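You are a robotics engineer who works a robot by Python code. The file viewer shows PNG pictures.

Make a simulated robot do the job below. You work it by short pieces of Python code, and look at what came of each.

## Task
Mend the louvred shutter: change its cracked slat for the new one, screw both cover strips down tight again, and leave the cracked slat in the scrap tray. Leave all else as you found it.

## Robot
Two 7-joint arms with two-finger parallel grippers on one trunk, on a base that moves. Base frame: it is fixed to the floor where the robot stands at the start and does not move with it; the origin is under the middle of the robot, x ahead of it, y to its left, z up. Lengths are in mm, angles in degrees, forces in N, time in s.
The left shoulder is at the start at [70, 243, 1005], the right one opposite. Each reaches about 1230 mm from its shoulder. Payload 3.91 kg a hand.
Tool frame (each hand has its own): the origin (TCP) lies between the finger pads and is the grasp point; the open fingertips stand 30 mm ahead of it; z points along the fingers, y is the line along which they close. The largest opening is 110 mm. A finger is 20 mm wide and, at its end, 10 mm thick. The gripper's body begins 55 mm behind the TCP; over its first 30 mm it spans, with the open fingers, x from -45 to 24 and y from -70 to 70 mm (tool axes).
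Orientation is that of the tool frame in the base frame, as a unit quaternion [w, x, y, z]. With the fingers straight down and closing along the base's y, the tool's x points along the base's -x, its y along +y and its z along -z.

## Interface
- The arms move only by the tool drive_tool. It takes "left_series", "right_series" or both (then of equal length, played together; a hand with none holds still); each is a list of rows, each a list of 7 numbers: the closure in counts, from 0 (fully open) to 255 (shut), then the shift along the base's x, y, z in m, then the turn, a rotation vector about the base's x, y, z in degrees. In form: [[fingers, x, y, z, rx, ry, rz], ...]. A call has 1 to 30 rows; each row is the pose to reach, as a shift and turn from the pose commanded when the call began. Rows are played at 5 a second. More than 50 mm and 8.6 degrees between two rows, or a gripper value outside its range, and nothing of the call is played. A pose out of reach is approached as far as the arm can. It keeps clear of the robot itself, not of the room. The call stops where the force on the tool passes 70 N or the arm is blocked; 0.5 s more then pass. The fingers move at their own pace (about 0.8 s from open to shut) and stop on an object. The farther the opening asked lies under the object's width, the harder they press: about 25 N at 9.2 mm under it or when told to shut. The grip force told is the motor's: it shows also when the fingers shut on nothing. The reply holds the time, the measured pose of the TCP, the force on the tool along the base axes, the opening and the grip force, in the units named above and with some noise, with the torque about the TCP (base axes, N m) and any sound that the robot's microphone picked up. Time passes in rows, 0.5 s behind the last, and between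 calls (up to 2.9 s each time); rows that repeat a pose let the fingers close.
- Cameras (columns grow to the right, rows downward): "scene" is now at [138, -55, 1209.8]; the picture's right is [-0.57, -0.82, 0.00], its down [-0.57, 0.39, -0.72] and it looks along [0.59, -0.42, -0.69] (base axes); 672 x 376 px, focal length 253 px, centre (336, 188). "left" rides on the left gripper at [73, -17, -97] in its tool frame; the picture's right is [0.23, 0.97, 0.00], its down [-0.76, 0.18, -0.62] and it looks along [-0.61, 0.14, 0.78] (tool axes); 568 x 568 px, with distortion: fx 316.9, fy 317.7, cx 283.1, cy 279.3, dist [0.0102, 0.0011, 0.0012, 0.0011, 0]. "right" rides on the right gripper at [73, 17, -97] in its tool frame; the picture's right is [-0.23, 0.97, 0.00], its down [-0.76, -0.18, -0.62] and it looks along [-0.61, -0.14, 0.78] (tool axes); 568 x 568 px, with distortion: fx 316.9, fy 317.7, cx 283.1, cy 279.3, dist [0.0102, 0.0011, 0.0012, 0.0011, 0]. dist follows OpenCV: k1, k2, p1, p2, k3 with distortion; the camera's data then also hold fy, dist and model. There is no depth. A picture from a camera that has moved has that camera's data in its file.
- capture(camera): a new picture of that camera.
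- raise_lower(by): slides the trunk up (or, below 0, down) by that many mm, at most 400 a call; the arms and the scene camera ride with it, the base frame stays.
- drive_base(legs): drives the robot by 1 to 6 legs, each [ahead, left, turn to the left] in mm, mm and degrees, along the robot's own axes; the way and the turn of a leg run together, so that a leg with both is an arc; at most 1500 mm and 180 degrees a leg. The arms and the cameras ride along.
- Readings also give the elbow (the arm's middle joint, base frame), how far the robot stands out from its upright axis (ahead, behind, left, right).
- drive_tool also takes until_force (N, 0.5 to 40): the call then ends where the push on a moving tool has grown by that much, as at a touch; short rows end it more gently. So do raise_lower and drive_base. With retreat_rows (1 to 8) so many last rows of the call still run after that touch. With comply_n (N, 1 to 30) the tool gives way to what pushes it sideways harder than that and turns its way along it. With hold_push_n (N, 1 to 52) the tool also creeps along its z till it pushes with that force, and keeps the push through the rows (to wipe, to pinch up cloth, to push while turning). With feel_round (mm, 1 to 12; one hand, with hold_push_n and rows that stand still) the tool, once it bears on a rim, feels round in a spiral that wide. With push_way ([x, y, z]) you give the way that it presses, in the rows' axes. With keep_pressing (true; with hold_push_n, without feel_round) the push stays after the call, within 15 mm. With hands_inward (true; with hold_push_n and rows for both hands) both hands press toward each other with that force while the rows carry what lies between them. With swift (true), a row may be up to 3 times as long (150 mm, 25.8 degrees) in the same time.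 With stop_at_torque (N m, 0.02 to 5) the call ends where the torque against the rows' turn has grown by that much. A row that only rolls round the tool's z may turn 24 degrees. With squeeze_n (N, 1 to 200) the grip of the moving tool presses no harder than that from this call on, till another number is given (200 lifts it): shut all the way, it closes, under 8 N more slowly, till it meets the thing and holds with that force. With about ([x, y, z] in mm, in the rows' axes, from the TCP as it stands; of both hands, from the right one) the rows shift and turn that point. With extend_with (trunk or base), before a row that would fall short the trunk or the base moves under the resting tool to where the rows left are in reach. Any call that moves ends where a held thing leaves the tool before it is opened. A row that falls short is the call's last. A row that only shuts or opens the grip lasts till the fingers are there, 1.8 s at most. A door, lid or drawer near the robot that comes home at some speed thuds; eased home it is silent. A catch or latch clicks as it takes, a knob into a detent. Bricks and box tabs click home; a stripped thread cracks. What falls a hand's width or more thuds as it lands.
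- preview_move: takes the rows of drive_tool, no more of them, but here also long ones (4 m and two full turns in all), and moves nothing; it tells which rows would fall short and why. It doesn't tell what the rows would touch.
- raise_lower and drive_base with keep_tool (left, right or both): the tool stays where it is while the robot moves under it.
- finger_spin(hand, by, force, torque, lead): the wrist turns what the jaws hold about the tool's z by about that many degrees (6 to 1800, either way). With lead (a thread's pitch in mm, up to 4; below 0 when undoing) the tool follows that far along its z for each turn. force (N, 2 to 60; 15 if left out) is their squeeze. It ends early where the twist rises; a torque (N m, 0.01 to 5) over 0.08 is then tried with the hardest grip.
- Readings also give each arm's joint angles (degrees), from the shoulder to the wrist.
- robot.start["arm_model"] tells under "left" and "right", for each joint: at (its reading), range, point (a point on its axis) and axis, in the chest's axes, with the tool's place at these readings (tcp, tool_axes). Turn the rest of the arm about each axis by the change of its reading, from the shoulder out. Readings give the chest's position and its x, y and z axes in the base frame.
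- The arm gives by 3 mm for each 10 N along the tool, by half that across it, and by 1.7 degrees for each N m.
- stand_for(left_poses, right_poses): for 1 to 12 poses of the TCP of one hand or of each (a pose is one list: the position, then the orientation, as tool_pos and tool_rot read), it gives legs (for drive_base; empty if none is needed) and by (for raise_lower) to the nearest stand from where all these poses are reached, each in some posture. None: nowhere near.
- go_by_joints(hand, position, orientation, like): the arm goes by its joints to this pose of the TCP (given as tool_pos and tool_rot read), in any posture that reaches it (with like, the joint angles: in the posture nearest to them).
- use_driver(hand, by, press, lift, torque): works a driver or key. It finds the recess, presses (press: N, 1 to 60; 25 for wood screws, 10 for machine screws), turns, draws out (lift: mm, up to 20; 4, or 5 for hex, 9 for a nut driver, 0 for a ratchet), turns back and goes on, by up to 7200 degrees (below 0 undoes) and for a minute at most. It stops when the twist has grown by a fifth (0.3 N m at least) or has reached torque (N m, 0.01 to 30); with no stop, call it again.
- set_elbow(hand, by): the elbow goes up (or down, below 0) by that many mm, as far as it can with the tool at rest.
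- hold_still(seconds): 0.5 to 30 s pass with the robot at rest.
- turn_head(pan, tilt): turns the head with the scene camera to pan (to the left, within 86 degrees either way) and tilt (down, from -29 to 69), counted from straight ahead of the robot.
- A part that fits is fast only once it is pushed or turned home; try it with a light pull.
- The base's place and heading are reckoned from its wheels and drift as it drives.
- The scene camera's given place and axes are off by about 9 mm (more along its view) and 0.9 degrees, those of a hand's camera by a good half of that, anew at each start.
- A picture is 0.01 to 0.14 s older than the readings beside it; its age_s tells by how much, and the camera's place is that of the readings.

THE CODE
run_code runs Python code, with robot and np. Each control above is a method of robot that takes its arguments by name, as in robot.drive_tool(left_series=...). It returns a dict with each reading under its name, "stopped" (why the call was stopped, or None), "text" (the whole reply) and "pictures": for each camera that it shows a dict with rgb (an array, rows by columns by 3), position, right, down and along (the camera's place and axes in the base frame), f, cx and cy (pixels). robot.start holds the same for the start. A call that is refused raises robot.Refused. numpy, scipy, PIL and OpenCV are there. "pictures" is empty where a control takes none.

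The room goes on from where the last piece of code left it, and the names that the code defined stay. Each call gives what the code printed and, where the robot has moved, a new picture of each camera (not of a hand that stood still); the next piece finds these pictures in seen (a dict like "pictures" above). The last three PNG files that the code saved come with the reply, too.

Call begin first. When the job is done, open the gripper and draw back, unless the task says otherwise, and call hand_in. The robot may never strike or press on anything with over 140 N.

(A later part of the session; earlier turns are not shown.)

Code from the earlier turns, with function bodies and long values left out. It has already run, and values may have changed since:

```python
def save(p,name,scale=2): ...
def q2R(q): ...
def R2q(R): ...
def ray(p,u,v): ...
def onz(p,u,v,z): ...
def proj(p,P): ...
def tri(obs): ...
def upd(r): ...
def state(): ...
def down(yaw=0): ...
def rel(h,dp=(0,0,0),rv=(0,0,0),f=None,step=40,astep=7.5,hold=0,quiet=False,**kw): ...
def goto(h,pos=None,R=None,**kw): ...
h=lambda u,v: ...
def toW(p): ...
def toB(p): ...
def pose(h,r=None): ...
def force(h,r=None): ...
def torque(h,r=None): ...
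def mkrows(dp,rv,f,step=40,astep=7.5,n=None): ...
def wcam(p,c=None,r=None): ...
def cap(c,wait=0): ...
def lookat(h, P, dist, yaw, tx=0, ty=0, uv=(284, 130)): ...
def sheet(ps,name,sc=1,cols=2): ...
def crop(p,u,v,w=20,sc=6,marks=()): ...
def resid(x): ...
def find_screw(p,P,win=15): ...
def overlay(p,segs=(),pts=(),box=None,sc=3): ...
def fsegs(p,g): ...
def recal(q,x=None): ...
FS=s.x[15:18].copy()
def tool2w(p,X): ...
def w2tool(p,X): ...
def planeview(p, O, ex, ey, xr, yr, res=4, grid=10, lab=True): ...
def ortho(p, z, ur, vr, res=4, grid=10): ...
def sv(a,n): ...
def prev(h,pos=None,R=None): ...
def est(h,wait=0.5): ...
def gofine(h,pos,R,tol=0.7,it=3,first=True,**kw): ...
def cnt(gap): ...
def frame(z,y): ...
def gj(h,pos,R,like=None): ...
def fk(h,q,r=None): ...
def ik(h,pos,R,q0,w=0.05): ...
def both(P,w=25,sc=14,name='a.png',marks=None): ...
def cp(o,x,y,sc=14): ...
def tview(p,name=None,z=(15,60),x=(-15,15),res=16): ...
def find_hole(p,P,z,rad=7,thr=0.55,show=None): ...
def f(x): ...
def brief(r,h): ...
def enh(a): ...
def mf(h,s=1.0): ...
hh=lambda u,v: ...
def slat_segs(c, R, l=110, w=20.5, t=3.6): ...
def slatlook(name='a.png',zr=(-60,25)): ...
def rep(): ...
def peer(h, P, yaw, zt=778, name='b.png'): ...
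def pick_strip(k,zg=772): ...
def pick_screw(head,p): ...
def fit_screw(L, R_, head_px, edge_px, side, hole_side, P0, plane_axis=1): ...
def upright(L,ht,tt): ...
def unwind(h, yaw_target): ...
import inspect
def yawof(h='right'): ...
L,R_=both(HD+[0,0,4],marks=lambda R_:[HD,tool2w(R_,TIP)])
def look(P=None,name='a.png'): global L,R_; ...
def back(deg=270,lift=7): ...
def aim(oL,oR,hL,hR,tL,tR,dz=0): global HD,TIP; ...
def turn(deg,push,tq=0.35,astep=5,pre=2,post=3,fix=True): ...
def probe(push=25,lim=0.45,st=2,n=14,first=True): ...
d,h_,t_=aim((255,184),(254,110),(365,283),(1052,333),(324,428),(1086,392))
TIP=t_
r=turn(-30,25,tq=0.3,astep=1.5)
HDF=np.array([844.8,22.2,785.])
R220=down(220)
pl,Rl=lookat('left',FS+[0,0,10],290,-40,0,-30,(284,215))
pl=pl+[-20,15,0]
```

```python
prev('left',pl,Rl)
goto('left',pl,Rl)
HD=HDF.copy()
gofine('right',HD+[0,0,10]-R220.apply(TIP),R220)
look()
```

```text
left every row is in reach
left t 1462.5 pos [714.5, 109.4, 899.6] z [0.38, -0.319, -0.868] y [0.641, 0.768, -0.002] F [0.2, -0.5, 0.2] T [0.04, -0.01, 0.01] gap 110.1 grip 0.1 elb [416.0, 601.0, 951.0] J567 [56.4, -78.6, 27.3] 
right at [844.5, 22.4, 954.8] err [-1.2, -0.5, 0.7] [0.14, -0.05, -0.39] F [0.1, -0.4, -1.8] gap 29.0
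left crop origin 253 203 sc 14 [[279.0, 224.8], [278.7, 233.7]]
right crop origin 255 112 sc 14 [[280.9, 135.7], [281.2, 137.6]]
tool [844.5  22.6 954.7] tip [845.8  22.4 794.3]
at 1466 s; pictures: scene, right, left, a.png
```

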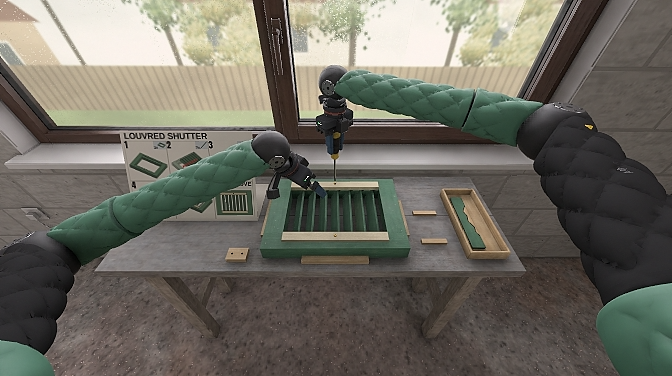

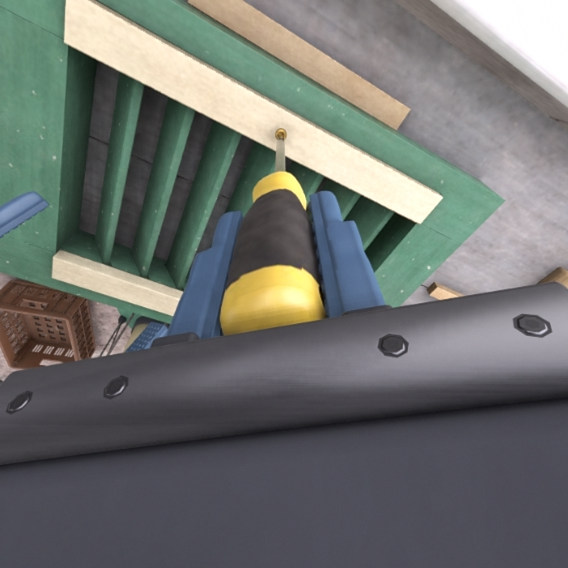

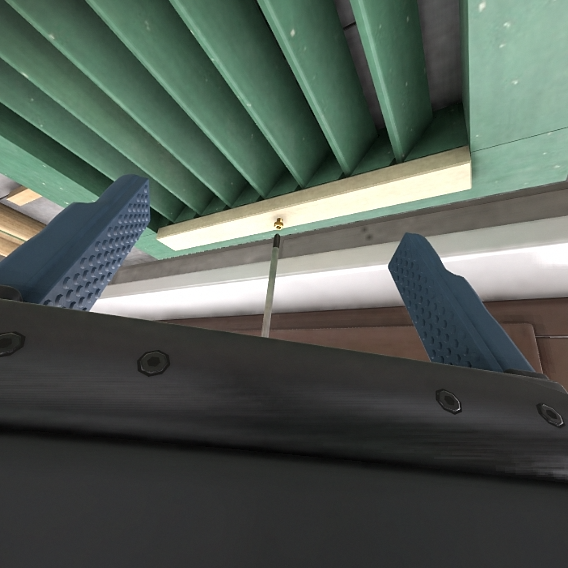

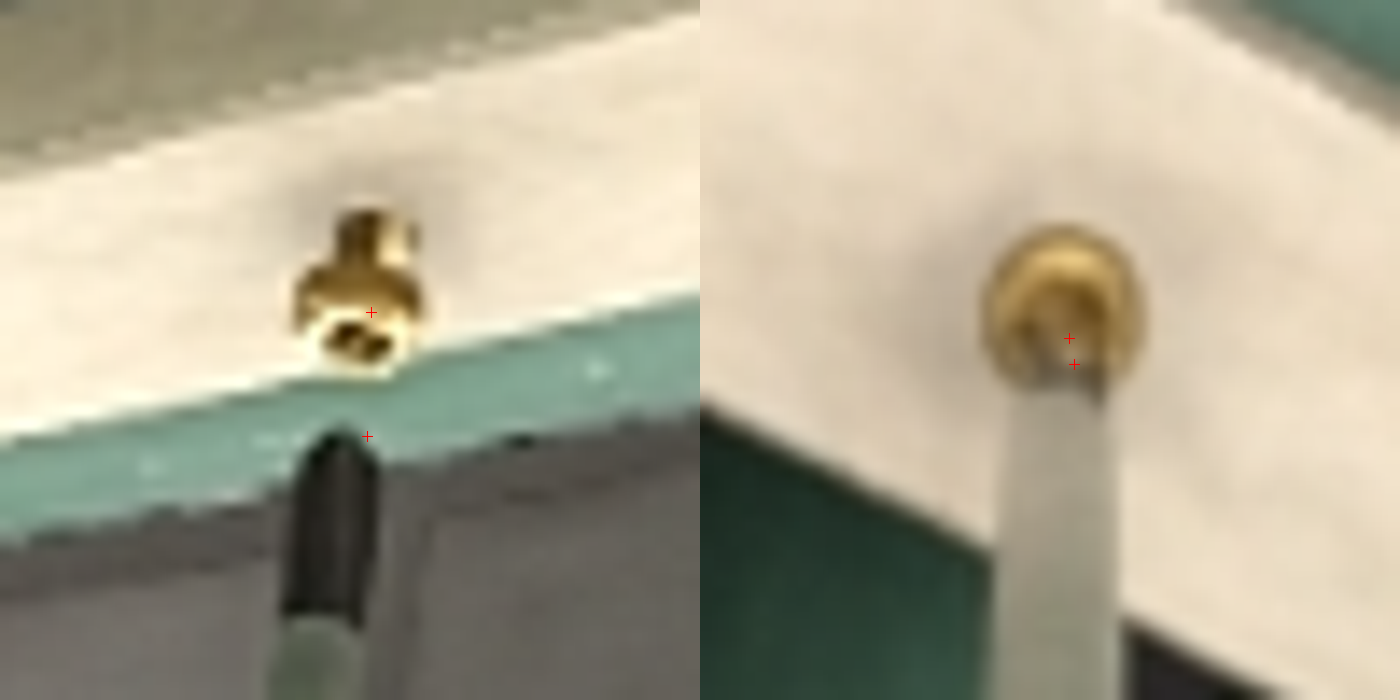

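```python
d,h_,t_=aim((253,203),(255,112),(358,315),(1063,308),(341,428),(1070,365))
rel('right',(d[0],d[1],-3.5))
look()
```

```text
head (array([845.429,  22.139, 784.689]), [1.23, 1.23]) tip (array([845.171,  21.762, 793.797]), [0.92, 0.92]) tip in tool [  0.33   0.79 160.91] tip px (280.92857142857144, 137.57142857142858)
d [ 0.26  0.38 -9.11]
right t 1466.8 pos [842.9, 22.6, 950.6] z [-0.002, -0.004, -1.0] y [0.649, -0.761, 0.001] F [1.0, -0.7, -0.6] T [-0.01, 0.03, 0.01] gap 29.0 grip 24.8 elb [586.0, -417.0, 1138.0] J567 [85.8, -91.2, -155.4] 
left crop origin 253 203 sc 14 [[279.1, 224.8], [278.3, 230.1]]
right crop origin 256 111 sc 14 [[281.7, 134.9], [281.2, 137.6]]
tool [843.3  22.6 951.6] tip [844.4  22.4 791.2]
at 1467 s; pictures: scene, right, a.png
```

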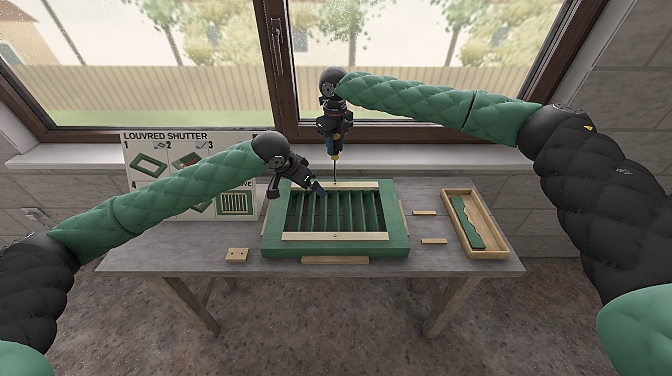

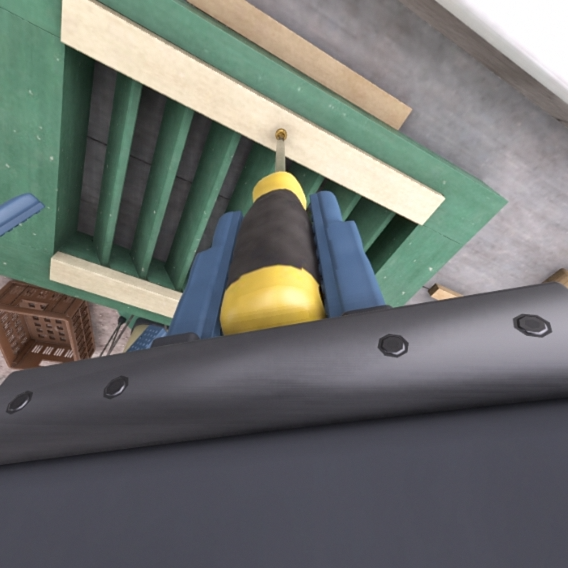

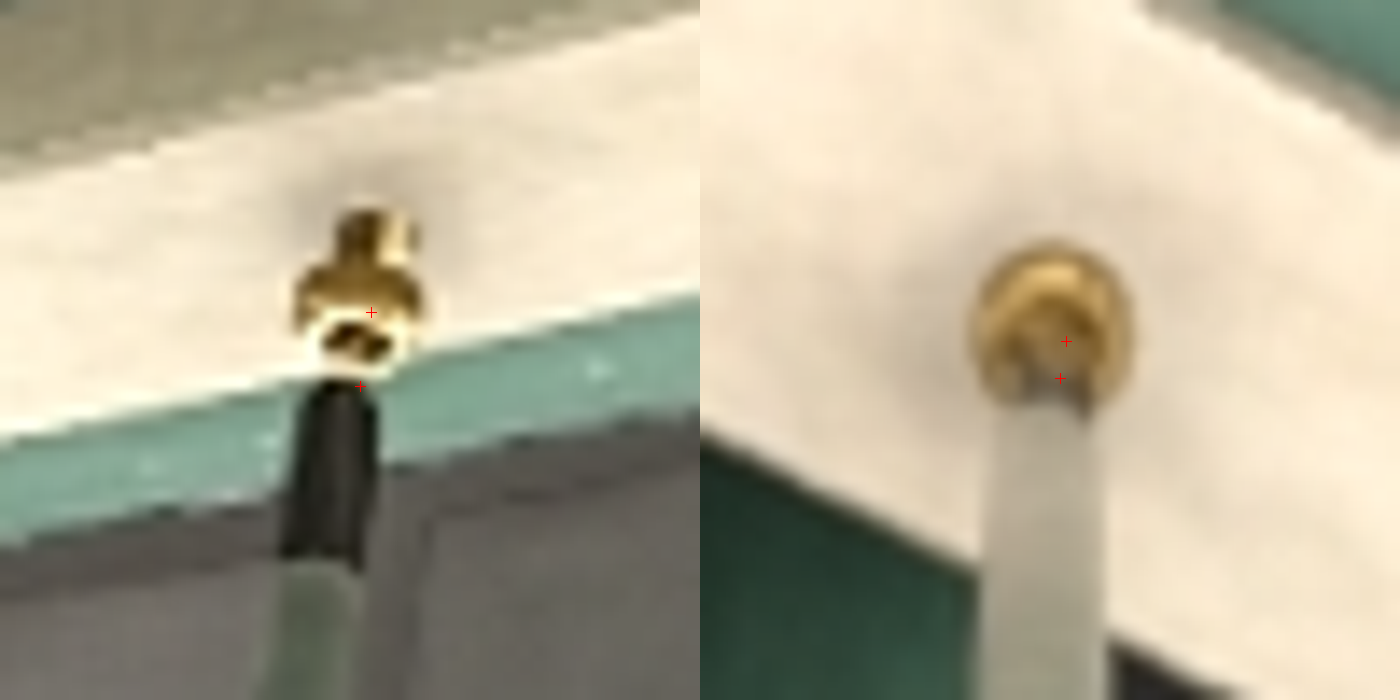

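```python
TIP=np.array([1.0,0.7,160.6])
rel('right',(0.7,0.7,0),quiet=True)
rel('right',(0,0,-9),step=1,until_force=4)
turn(0,8,pre=5,fix=False)
look(name='a.png')
r=turn(-45,8,tq=0.3)
r=turn(-45,12,tq=0.3)
look(name='b.png')
```

```text
right t 1470.1 pos [843.9, 22.8, 945.2] z [-0.003, -0.007, -1.0] y [0.649, -0.761, 0.003] F [-0.4, -1.1, -0.4] T [-0.1, 0.03, 0.01] gap 29.0 grip 24.9 elb [587.0, -411.0, 1135.0] J567 [85.5, -91.2, -155.5] STOP stopped in row 9 (right hand): the force on the tool changed
right t 1471.9 pos [843.8, 23.0, 945.1] z [-0.002, -0.008, -1.0] y [0.649, -0.761, 0.005] F [-0.6, -0.4, 8.1] T [-0.17, 0.12, 0.01] gap 29.0 grip 25.0 elb [586.0, -414.0, 1136.0] J567 [85.5, -91.3, -155.6] 
  yaw -139.6 tip [844.7  21.8 784.5] meanF [-0.92, -0.74, 6.98]
left crop origin 253 203 sc 14 [[279.1, 224.7], [279.2, 224.9]]
right crop origin 256 114 sc 14 [[281.2, 138.0], [281.3, 137.9]]
tool [844.   23.5 945.7] tip [844.9  22.2 785.1]
right t 1475.6 pos [843.5, 23.8, 945.8] z [0.0, -0.002, -1.0] y [-0.081, -0.997, 0.002] F [-0.4, -0.3, 8.3] T [0.03, 0.09, -0.02] gap 29.0 grip 25.2 elb [585.0, -412.0, 1122.0] J567 [83.7, -92.7, -110.7] 
  yaw 175.3 tip [844.5  22.7 785.2] meanF [-0.3, 0.3, 6.96]
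right t 1478.6 pos [843.3, 23.2, 944.9] z [0.001, -0.002, -1.0] y [-0.764, -0.646, 0.0] F [-0.7, 1.3, 12.8] T [0.02, 0.08, -0.02] gap 29.0 grip 25.2 elb [586.0, -413.0, 1106.0] J567 [81.8, -94.6, -65.8] 
  yaw 130.2 tip [843.6  21.6 784.3] meanF [-0.48, 0.42, 11.2]
left crop origin 253 203 sc 14 [[279.2, 224.7], [278.2, 223.7]]
right crop origin 254 115 sc 14 [[280.0, 138.7], [281.3, 137.9]]
tool [844.   23.2 944.8] tip [844.   21.4 784.2]
at 1479 s; pictures: scene, right, a.png, b.png
```

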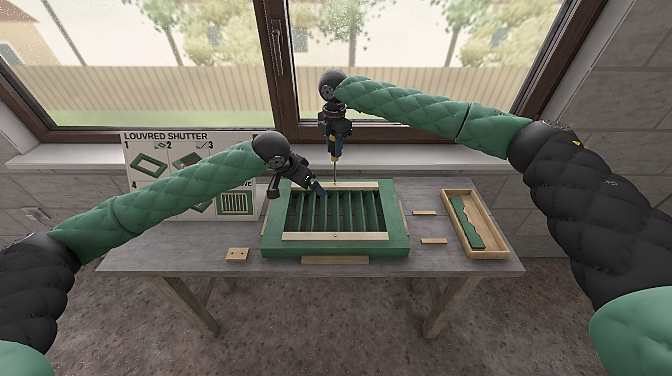

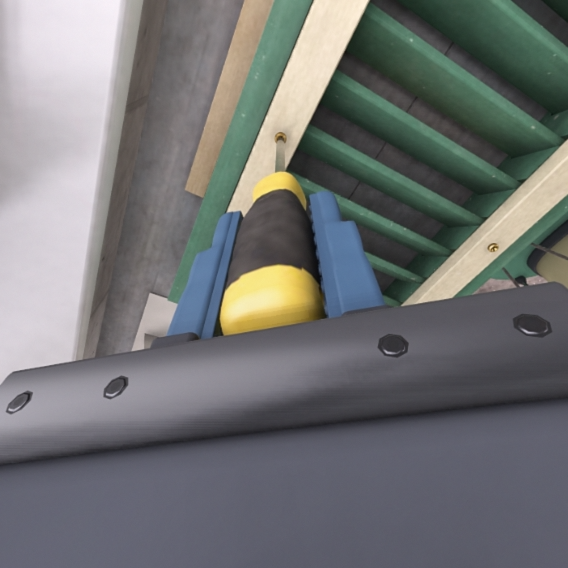

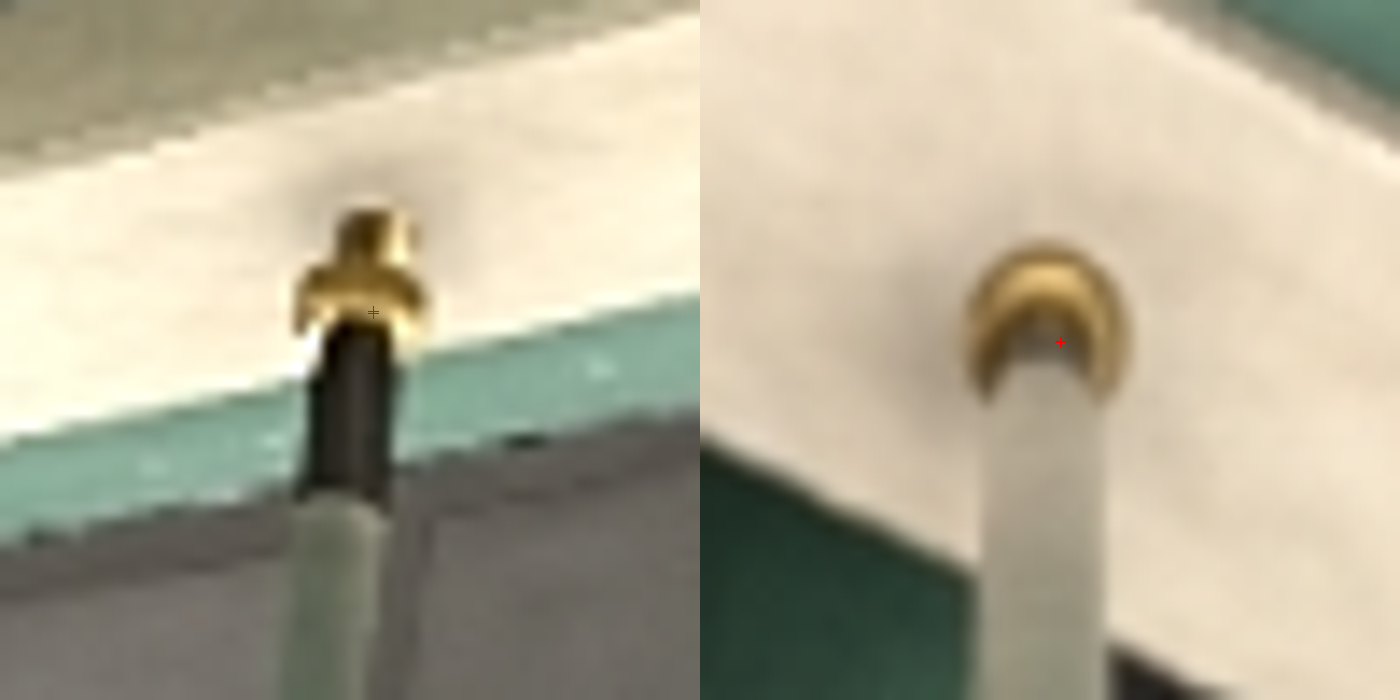

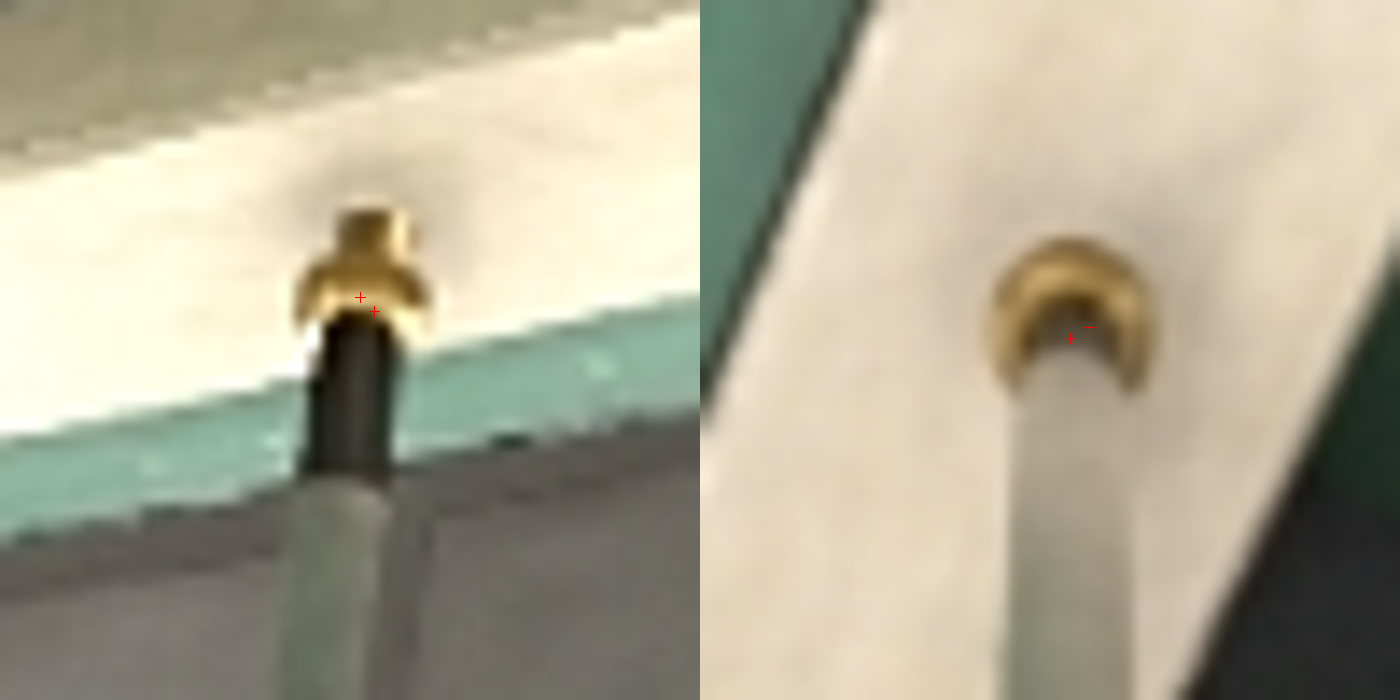

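```python
def stroke(n,push=14):
    for i in range(n):
        r=turn(-60,push,tq=0.3,astep=5)
        if r['stopped'] or abs(torque('right')[2])>0.12: return False
    return True
def recentre(zt):
    for k in range(2):
        ts=[]
        for j in range(3):
            t,Re=est('right',0.5); ts.append(t+Re.apply(TIP))
        d=np.array([XY[0],XY[1],zt])-np.mean(ts,0)
        if np.linalg.norm(d[:2])<0.6 and abs(d[2])<1.5: break
        rel('right',d,quiet=True)
ok=stroke(3)
look(name='b.png')
XY=(844.8,22.1)
if ok:
    zt=tool2w(R_,TIP)[2]; back(lift=8); recentre(zt+6.5); look()
```

```text
right t 1482.7 pos [843.3, 22.1, 944.8] z [0.004, 0.004, -1.0] y [-0.942, 0.336, -0.003] F [0.4, 0.1, 13.6] T [0.07, -0.05, -0.04] gap 29.0 grip 25.2 elb [583.0, -410.0, 1081.0] J567 [78.8, -97.1, -6.7] 
  yaw 70.4 tip [843.   22.  784.2] meanF [0.3, 0.68, 13.69]
right t 1486.4 pos [845.1, 22.7, 944.6] z [-0.004, -0.001, -1.0] y [-0.177, 0.984, -0.0] F [-0.3, -1.2, 13.9] T [-0.21, 0.01, 0.02] gap 29.0 grip 24.9 elb [577.0, -398.0, 1055.0] J567 [75.3, -101.0, 52.6] 
  yaw 10.2 tip [843.3  23.1 784. ] meanF [0.08, -0.95, 13.21]
right t 1490.0 pos [843.8, 20.8, 942.3] z [0.011, 0.001, -1.0] y [0.761, 0.649, 0.009] F [0.4, 0.3, 12.0] T [0.02, -0.03, 0.0] gap 29.0 grip 24.5 elb [572.0, -391.0, 1017.0] J567 [70.1, -105.0, 111.1] 
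  yaw -49.5 tip [845.4  22.2 781.7] meanF [0.35, -0.13, 13.96]
left crop origin 253 203 sc 14 [[279.1, 224.6], [279.5, 222.1]]
right crop origin 256 115 sc 14 [[281.3, 139.0], [281.3, 137.9]]
tool [843.3  20.8 942.7] tip [844.8  22.3 782.1]
right t 1499.1 pos [839.2, 24.8, 948.7] z [0.009, -0.007, -1.0] y [0.647, -0.762, 0.011] F [0.4, -0.0, -0.4] T [-0.04, 0.01, 0.03] gap 29.0 grip 24.5 elb [586.0, -412.0, 1122.0] J567 [82.9, -93.3, -154.9] 
right t 1500.0 pos [839.4, 24.6, 948.9] z [0.008, -0.005, -1.0] y [0.646, -0.764, 0.009] F [-0.7, 0.9, -0.4] T [0.01, -0.01, 0.03] gap 28.8 grip 25.0 elb [588.0, -416.0, 1142.0] J567 [85.7, -91.0, -154.5] 
left crop origin 253 203 sc 14 [[279.2, 224.7], [279.4, 228.0]]
right crop origin 256 113 sc 14 [[281.5, 137.5], [281.3, 137.9]]
tool [842.8  23.4 949.1] tip [845.3  22.6 788.5]
at 1505 s; pictures: scene, right, b.png, a.png
```

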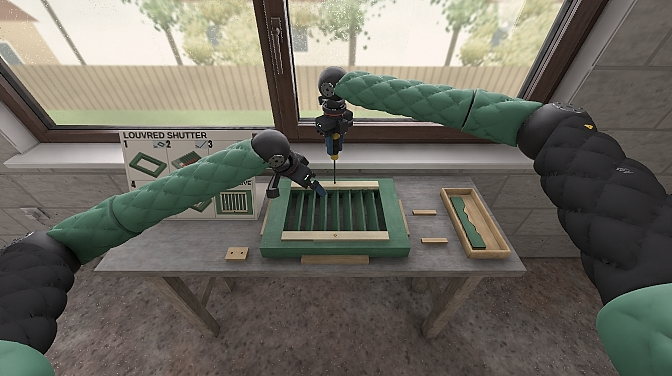

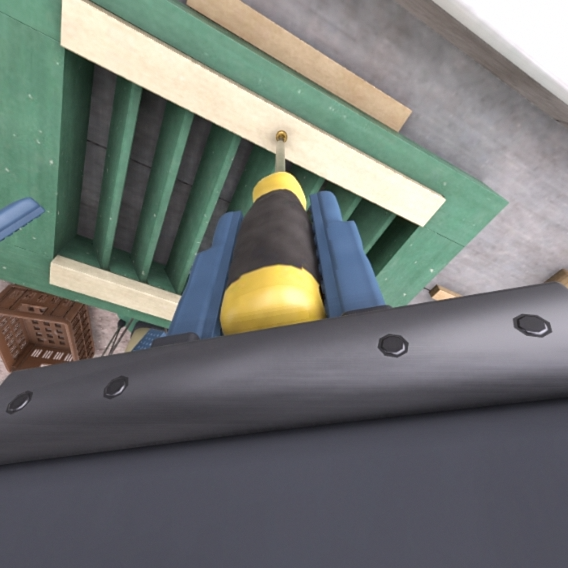

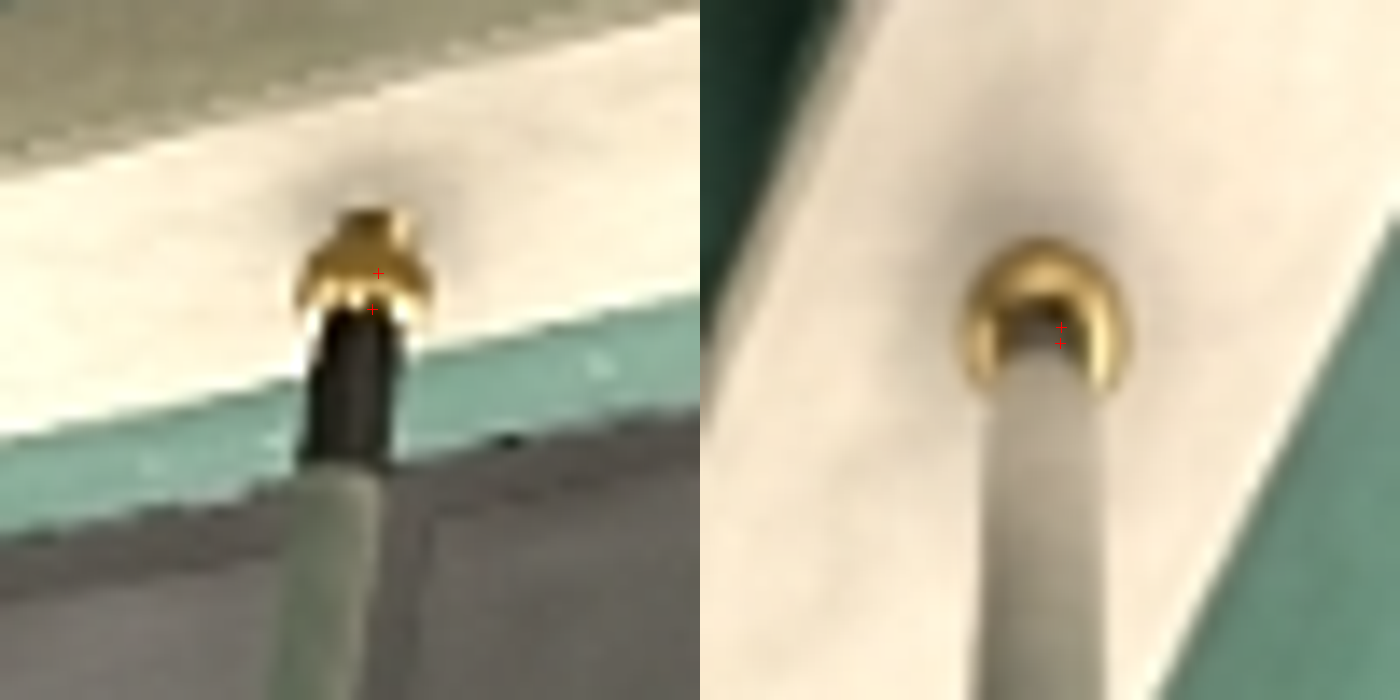

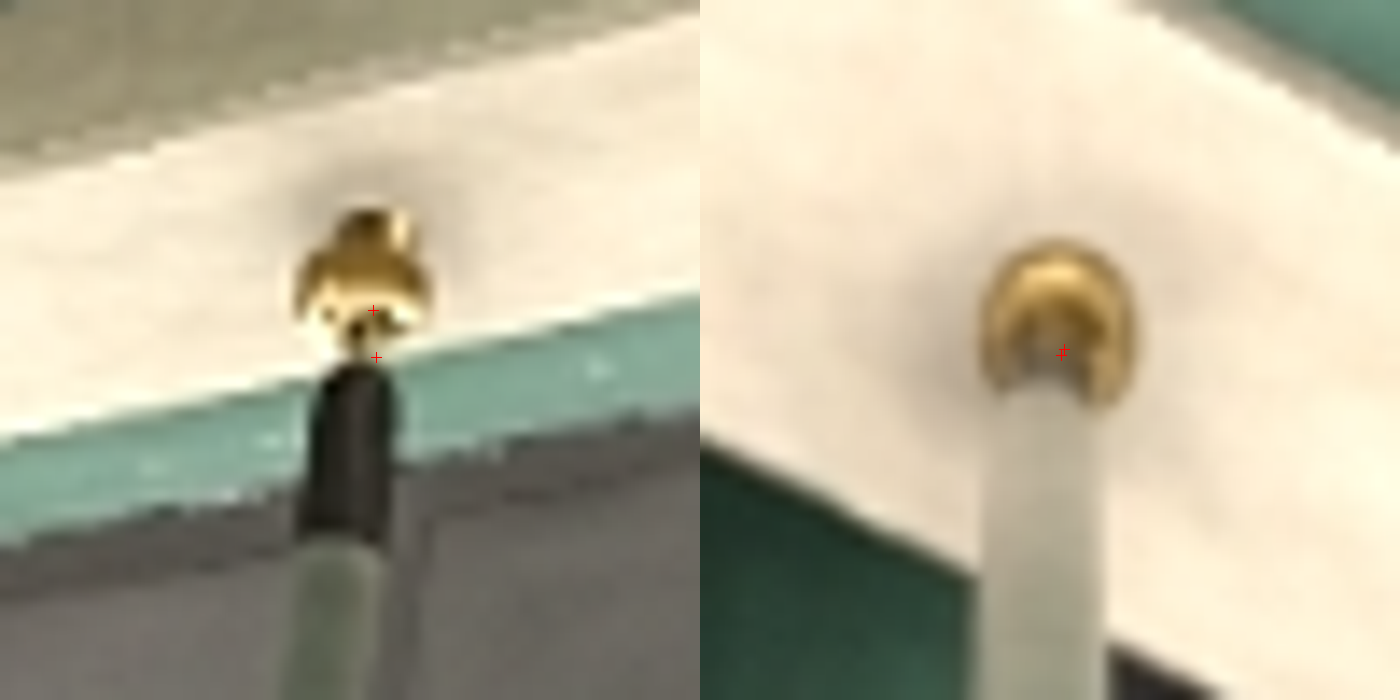

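```python
def cycle():
    rel('right',(0,0,-10),step=1,until_force=4)
    turn(0,8,pre=5,fix=False)
    r=turn(-30,10,tq=0.3)
    ok=(not r['stopped']) and stroke(4,16)
    look(name='b.png')
    if ok:
        zt=tool2w(R_,TIP)[2]; back(lift=8); recentre(zt+6.0); look()
    return ok
rel('right',(0.2,-0.2,0),quiet=True)
print(cycle())
```

```text
right t 1506.9 pos [841.2, 22.7, 942.9] z [0.008, -0.005, -1.0] y [0.646, -0.764, 0.009] F [-0.3, 0.7, -0.6] T [-0.01, -0.05, -0.01] gap 28.7 grip 24.7 elb [587.0, -415.0, 1135.0] J567 [85.2, -90.8, -154.9] STOP stopped in row 7 (right hand): the force on the tool changed
right t 1509.1 pos [842.2, 21.9, 943.3] z [0.004, 0.0, -1.0] y [0.646, -0.764, 0.003] F [-0.1, 0.2, 5.5] T [0.01, 0.13, 0.01] gap 28.7 grip 24.9 elb [587.0, -415.0, 1134.0] J567 [85.5, -90.7, -155.3] 
  yaw -139.8 tip [844.1  22.  782.7] meanF [-0.03, -0.26, 6.81]
right t 1511.5 pos [842.5, 22.9, 941.9] z [0.004, -0.005, -1.0] y [0.183, -0.983, 0.006] F [-0.9, -0.0, 9.2] T [0.01, 0.1, 0.01] gap 28.7 grip 24.6 elb [589.0, -413.0, 1126.0] J567 [84.3, -92.0, -125.5] 
  yaw -169.5 tip [844.2  21.6 781.3] meanF [-0.57, 0.32, 9.13]
right t 1515.1 pos [844.0, 23.6, 943.0] z [-0.004, -0.009, -1.0] y [-0.761, -0.649, 0.009] F [-0.4, 0.7, 13.7] T [-0.05, 0.19, -0.01] gap 28.7 grip 24.6 elb [586.0, -406.0, 1106.0] J567 [82.2, -94.7, -66.1] 
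  yaw 130.5 tip [843.4  20.9 782.4] meanF [-1.15, -0.44, 15.84]
right t 1518.7 pos [846.5, 21.7, 942.1] z [-0.017, 0.005, -1.0] y [-0.941, 0.338, 0.018] F [-1.5, 1.2, 16.1] T [0.15, 0.31, -0.01] gap 28.7 grip 24.9 elb [579.0, -407.0, 1081.0] J567 [79.9, -97.3, -7.0] 
  yaw 70.2 tip [842.8  21.9 781.5] meanF [-0.58, 1.59, 14.44]
right t 1522.3 pos [843.9, 21.2, 942.5] z [0.007, 0.01, -1.0] y [-0.175, 0.985, 0.009] F [0.1, 1.9, 13.3] T [0.28, -0.18, -0.01] gap 28.7 grip 24.8 elb [578.0, -405.0, 1053.0] J567 [75.4, -100.1, 52.9] 
  yaw 10.1 tip [844.   23.4 781.9] meanF [1.63, 1.07, 14.59]
right t 1525.9 pos [842.9, 20.3, 942.2] z [0.01, 0.006, -1.0] y [0.762, 0.647, 0.011] F [0.6, -1.0, 16.5] T [-0.05, -0.19, -0.05] gap 28.7 grip 25.0 elb [569.0, -393.0, 1018.0] J567 [70.5, -104.6, 111.4] 
  yaw -49.7 tip [844.4  22.4 781.6] meanF [1.02, -0.91, 15.56]
left crop origin 253 203 sc 14 [[279.1, 224.7], [280.1, 221.8]]
right crop origin 256 116 sc 14 [[281.0, 140.1], [281.3, 137.9]]
tool [843.   20.9 942.6] tip [844.7  23.1 782. ]
right t 1535.0 pos [840.8, 21.9, 946.6] z [0.002, -0.003, -1.0] y [0.646, -0.764, 0.004] F [0.3, 0.8, -0.8] T [-0.01, -0.03, 0.0] gap 28.7 grip 24.7 elb [586.0, -416.0, 1116.0] J567 [83.4, -93.6, -155.2] 
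right t 1535.9 pos [841.2, 21.7, 946.2] z [0.001, -0.002, -1.0] y [0.644, -0.765, 0.002] F [0.8, -0.3, -0.7] T [0.03, -0.06, -0.02] gap 28.7 grip 24.8 elb [586.0, -417.0, 1158.0] J567 [87.4, -88.7, -154.7] 
left crop origin 252 203 sc 14 [[278.1, 224.5], [277.7, 226.8]]
right crop origin 256 112 sc 14 [[281.6, 136.5], [281.3, 137.9]]
tool [842.6  22.6 948.4] tip [844.5  22.3 787.8]
True
at 1540 s; pictures: scene, b.png, a.png
```

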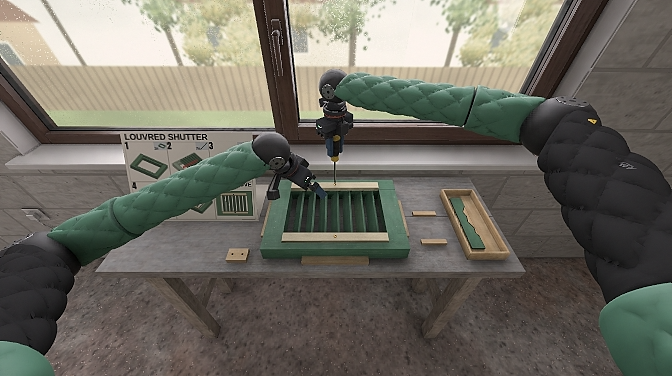

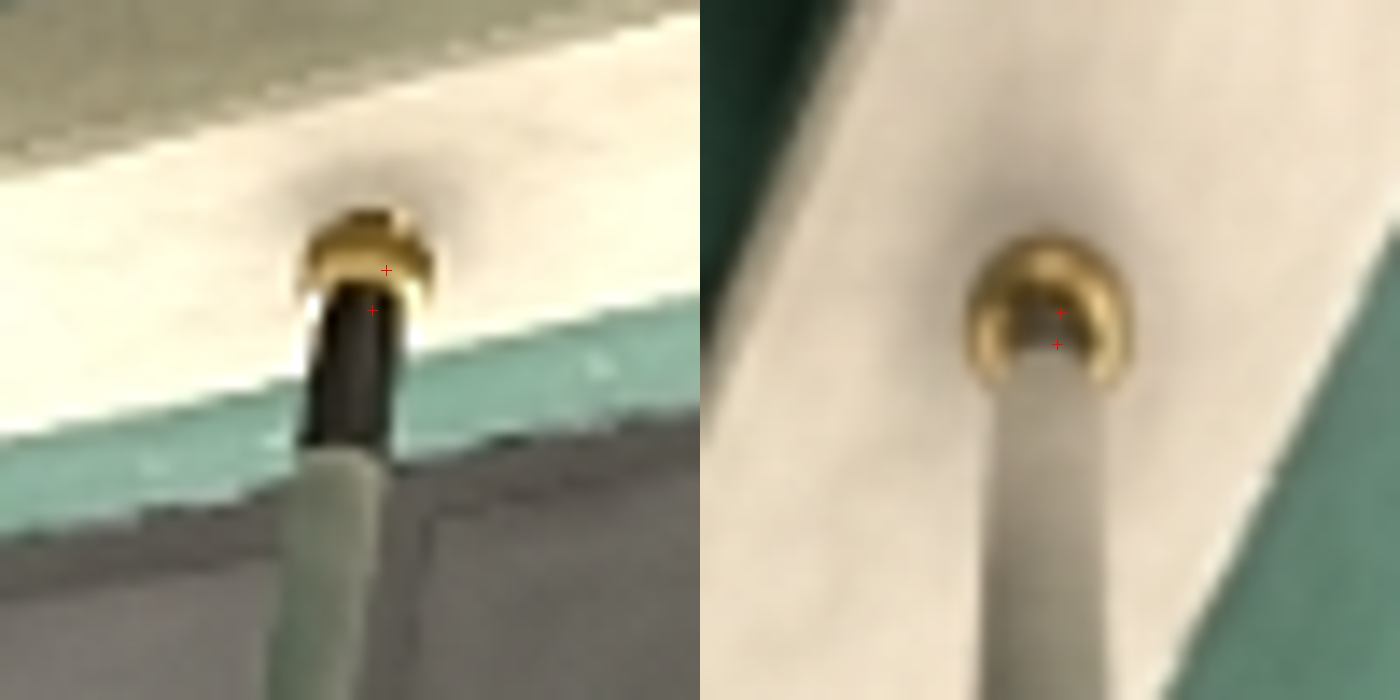

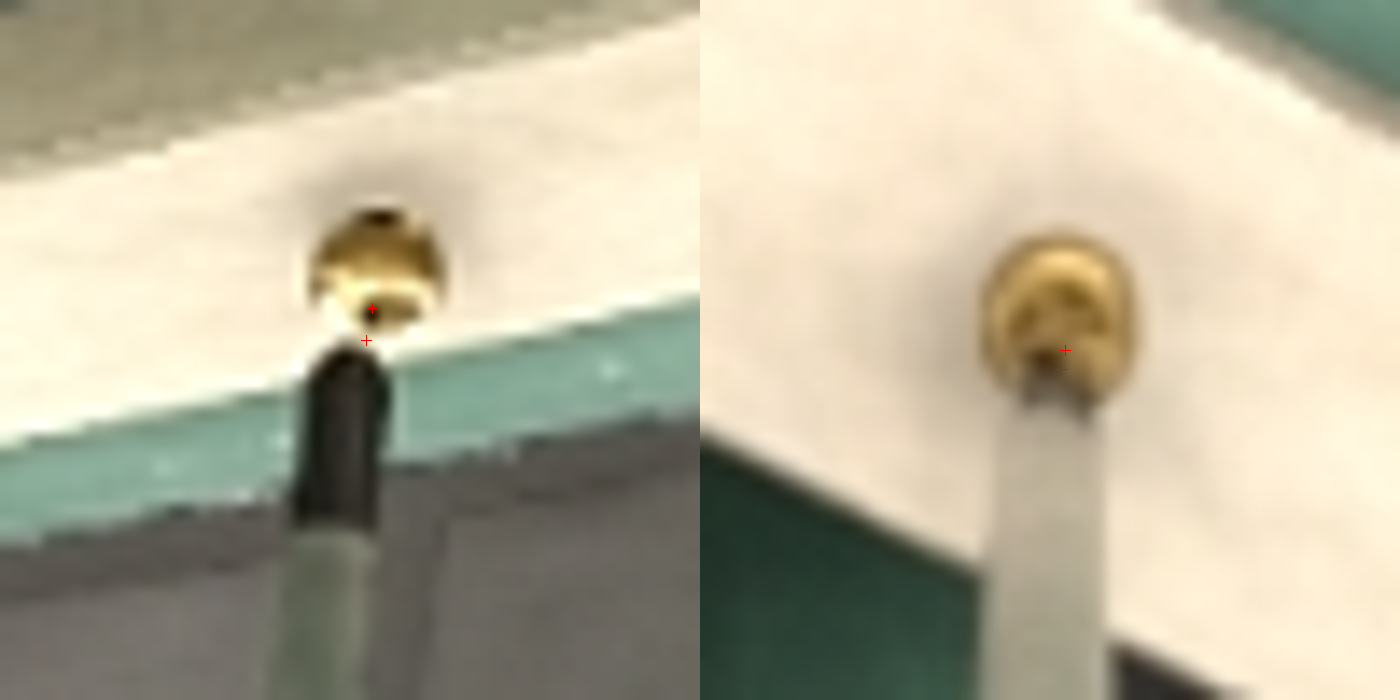

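```python
src=inspect.getsource(turn).replace('0.7*np.array','0.4*np.array'); exec(src)
TIP=np.array([0.4,0.6,160.6]); XY=(845.0,22.4)
rel('right',(1.1,1.0,0),quiet=True)
look(name='c.png')
print(cycle())
```

```text
left crop origin 252 203 sc 14 [[278.1, 224.5], [278.5, 226.9]]
right crop origin 256 115 sc 14 [[281.8, 138.6], [281.4, 138.7]]
tool [843.9  23.3 948.2] tip [845.2  22.8 787.6]
right t 1543.4 pos [843.9, 24.9, 941.3] z [-0.001, -0.005, -1.0] y [0.646, -0.764, 0.003] F [0.9, 0.0, -0.1] T [-0.07, -0.01, 0.03] gap 28.7 grip 24.7 elb [589.0, -412.0, 1156.0] J567 [87.1, -88.8, -155.1] STOP stopped in row 9 (right hand): the force on the tool changed
right t 1545.2 pos [844.2, 25.0, 941.2] z [-0.001, -0.01, -1.0] y [0.646, -0.764, 0.007] F [-1.0, -1.5, 8.6] T [-0.16, 0.13, -0.03] gap 28.7 grip 25.1 elb [589.0, -412.0, 1153.0] J567 [87.1, -88.9, -155.2] 
  yaw -139.8 tip [844.7  23.2 780.6] meanF [-0.75, -0.93, 7.15]
right t 1547.6 pos [845.4, 24.2, 941.4] z [-0.005, -0.005, -1.0] y [0.177, -0.984, 0.005] F [-2.0, 0.3, 9.1] T [-0.02, 0.26, 0.02] gap 28.7 grip 25.0 elb [586.0, -411.0, 1146.0] J567 [86.3, -90.0, -125.6] 
  yaw -169.8 tip [845.1  22.8 780.8] meanF [-1.66, 0.24, 9.15]
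right t 1551.3 pos [844.2, 23.6, 941.3] z [-0.005, -0.003, -1.0] y [-0.762, -0.647, 0.006] F [-0.7, -0.6, 16.1] T [0.04, 0.11, 0.01] gap 28.7 grip 25.2 elb [584.0, -415.0, 1125.0] J567 [84.0, -92.0, -66.0] 
  yaw 130.3 tip [843.2  22.4 780.7] meanF [-0.68, 0.34, 15.34]
right t 1554.9 pos [844.8, 22.1, 940.3] z [-0.003, 0.008, -1.0] y [-0.942, 0.336, 0.006] F [-1.0, 1.9, 15.2] T [0.19, 0.16, 0.02] gap 28.7 grip 24.7 elb [583.0, -413.0, 1106.0] J567 [81.6, -94.2, -6.6] 
  yaw 70.4 tip [843.6  23.3 779.7] meanF [-0.27, 1.28, 14.22]
right t 1558.5 pos [844.4, 20.0, 941.9] z [0.002, 0.009, -1.0] y [-0.175, 0.985, 0.008] F [1.4, 0.1, 14.8] T [0.03, -0.17, -0.02] gap 28.7 grip 25.2 elb [582.0, -409.0, 1076.0] J567 [78.1, -97.2, 53.5] 
  yaw 10.1 tip [844.2  22.  781.3] meanF [1.17, 0.0, 14.92]
right t 1562.1 pos [843.8, 21.8, 940.6] z [0.005, 0.003, -1.0] y [0.762, 0.648, 0.006] F [1.5, 0.7, 15.4] T [0.03, -0.15, -0.04] gap 28.7 grip 25.0 elb [577.0, -401.0, 1047.0] J567 [73.8, -101.1, 112.4] 
  yaw -49.6 tip [844.8  23.  780. ] meanF [1.13, -0.36, 15.49]
left crop origin 253 203 sc 14 [[279.3, 225.4], [280.7, 220.3]]
right crop origin 256 118 sc 14 [[281.3, 142.4], [281.4, 138.7]]
tool [843.4  22.2 940.4] tip [844.3  23.4 779.8]
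right t 1571.3 pos [838.5, 22.7, 945.1] z [0.001, -0.006, -1.0] y [0.647, -0.762, 0.006] F [0.9, -0.1, -0.7] T [-0.03, -0.01, 0.01] gap 28.7 grip 25.5 elb [582.0, -418.0, 1128.0] J567 [83.6, -92.5, -155.0] 
right t 1572.1 pos [837.3, 23.2, 944.4] z [0.003, -0.005, -1.0] y [0.646, -0.764, 0.006] F [-1.1, 0.0, -0.4] T [0.02, -0.0, 0.02] gap 28.7 grip 25.5 elb [584.0, -414.0, 1138.0] J567 [85.0, -90.9, -154.6] 
left crop origin 252 202 sc 14 [[278.4, 224.2], [278.3, 225.1]]
right crop origin 256 114 sc 14 [[282.0, 138.0], [281.4, 138.7]]
tool [843.1  23.5 946.9] tip [844.4  22.5 786.3]
True
at 1577 s; pictures: scene, c.png, b.png, a.png
```

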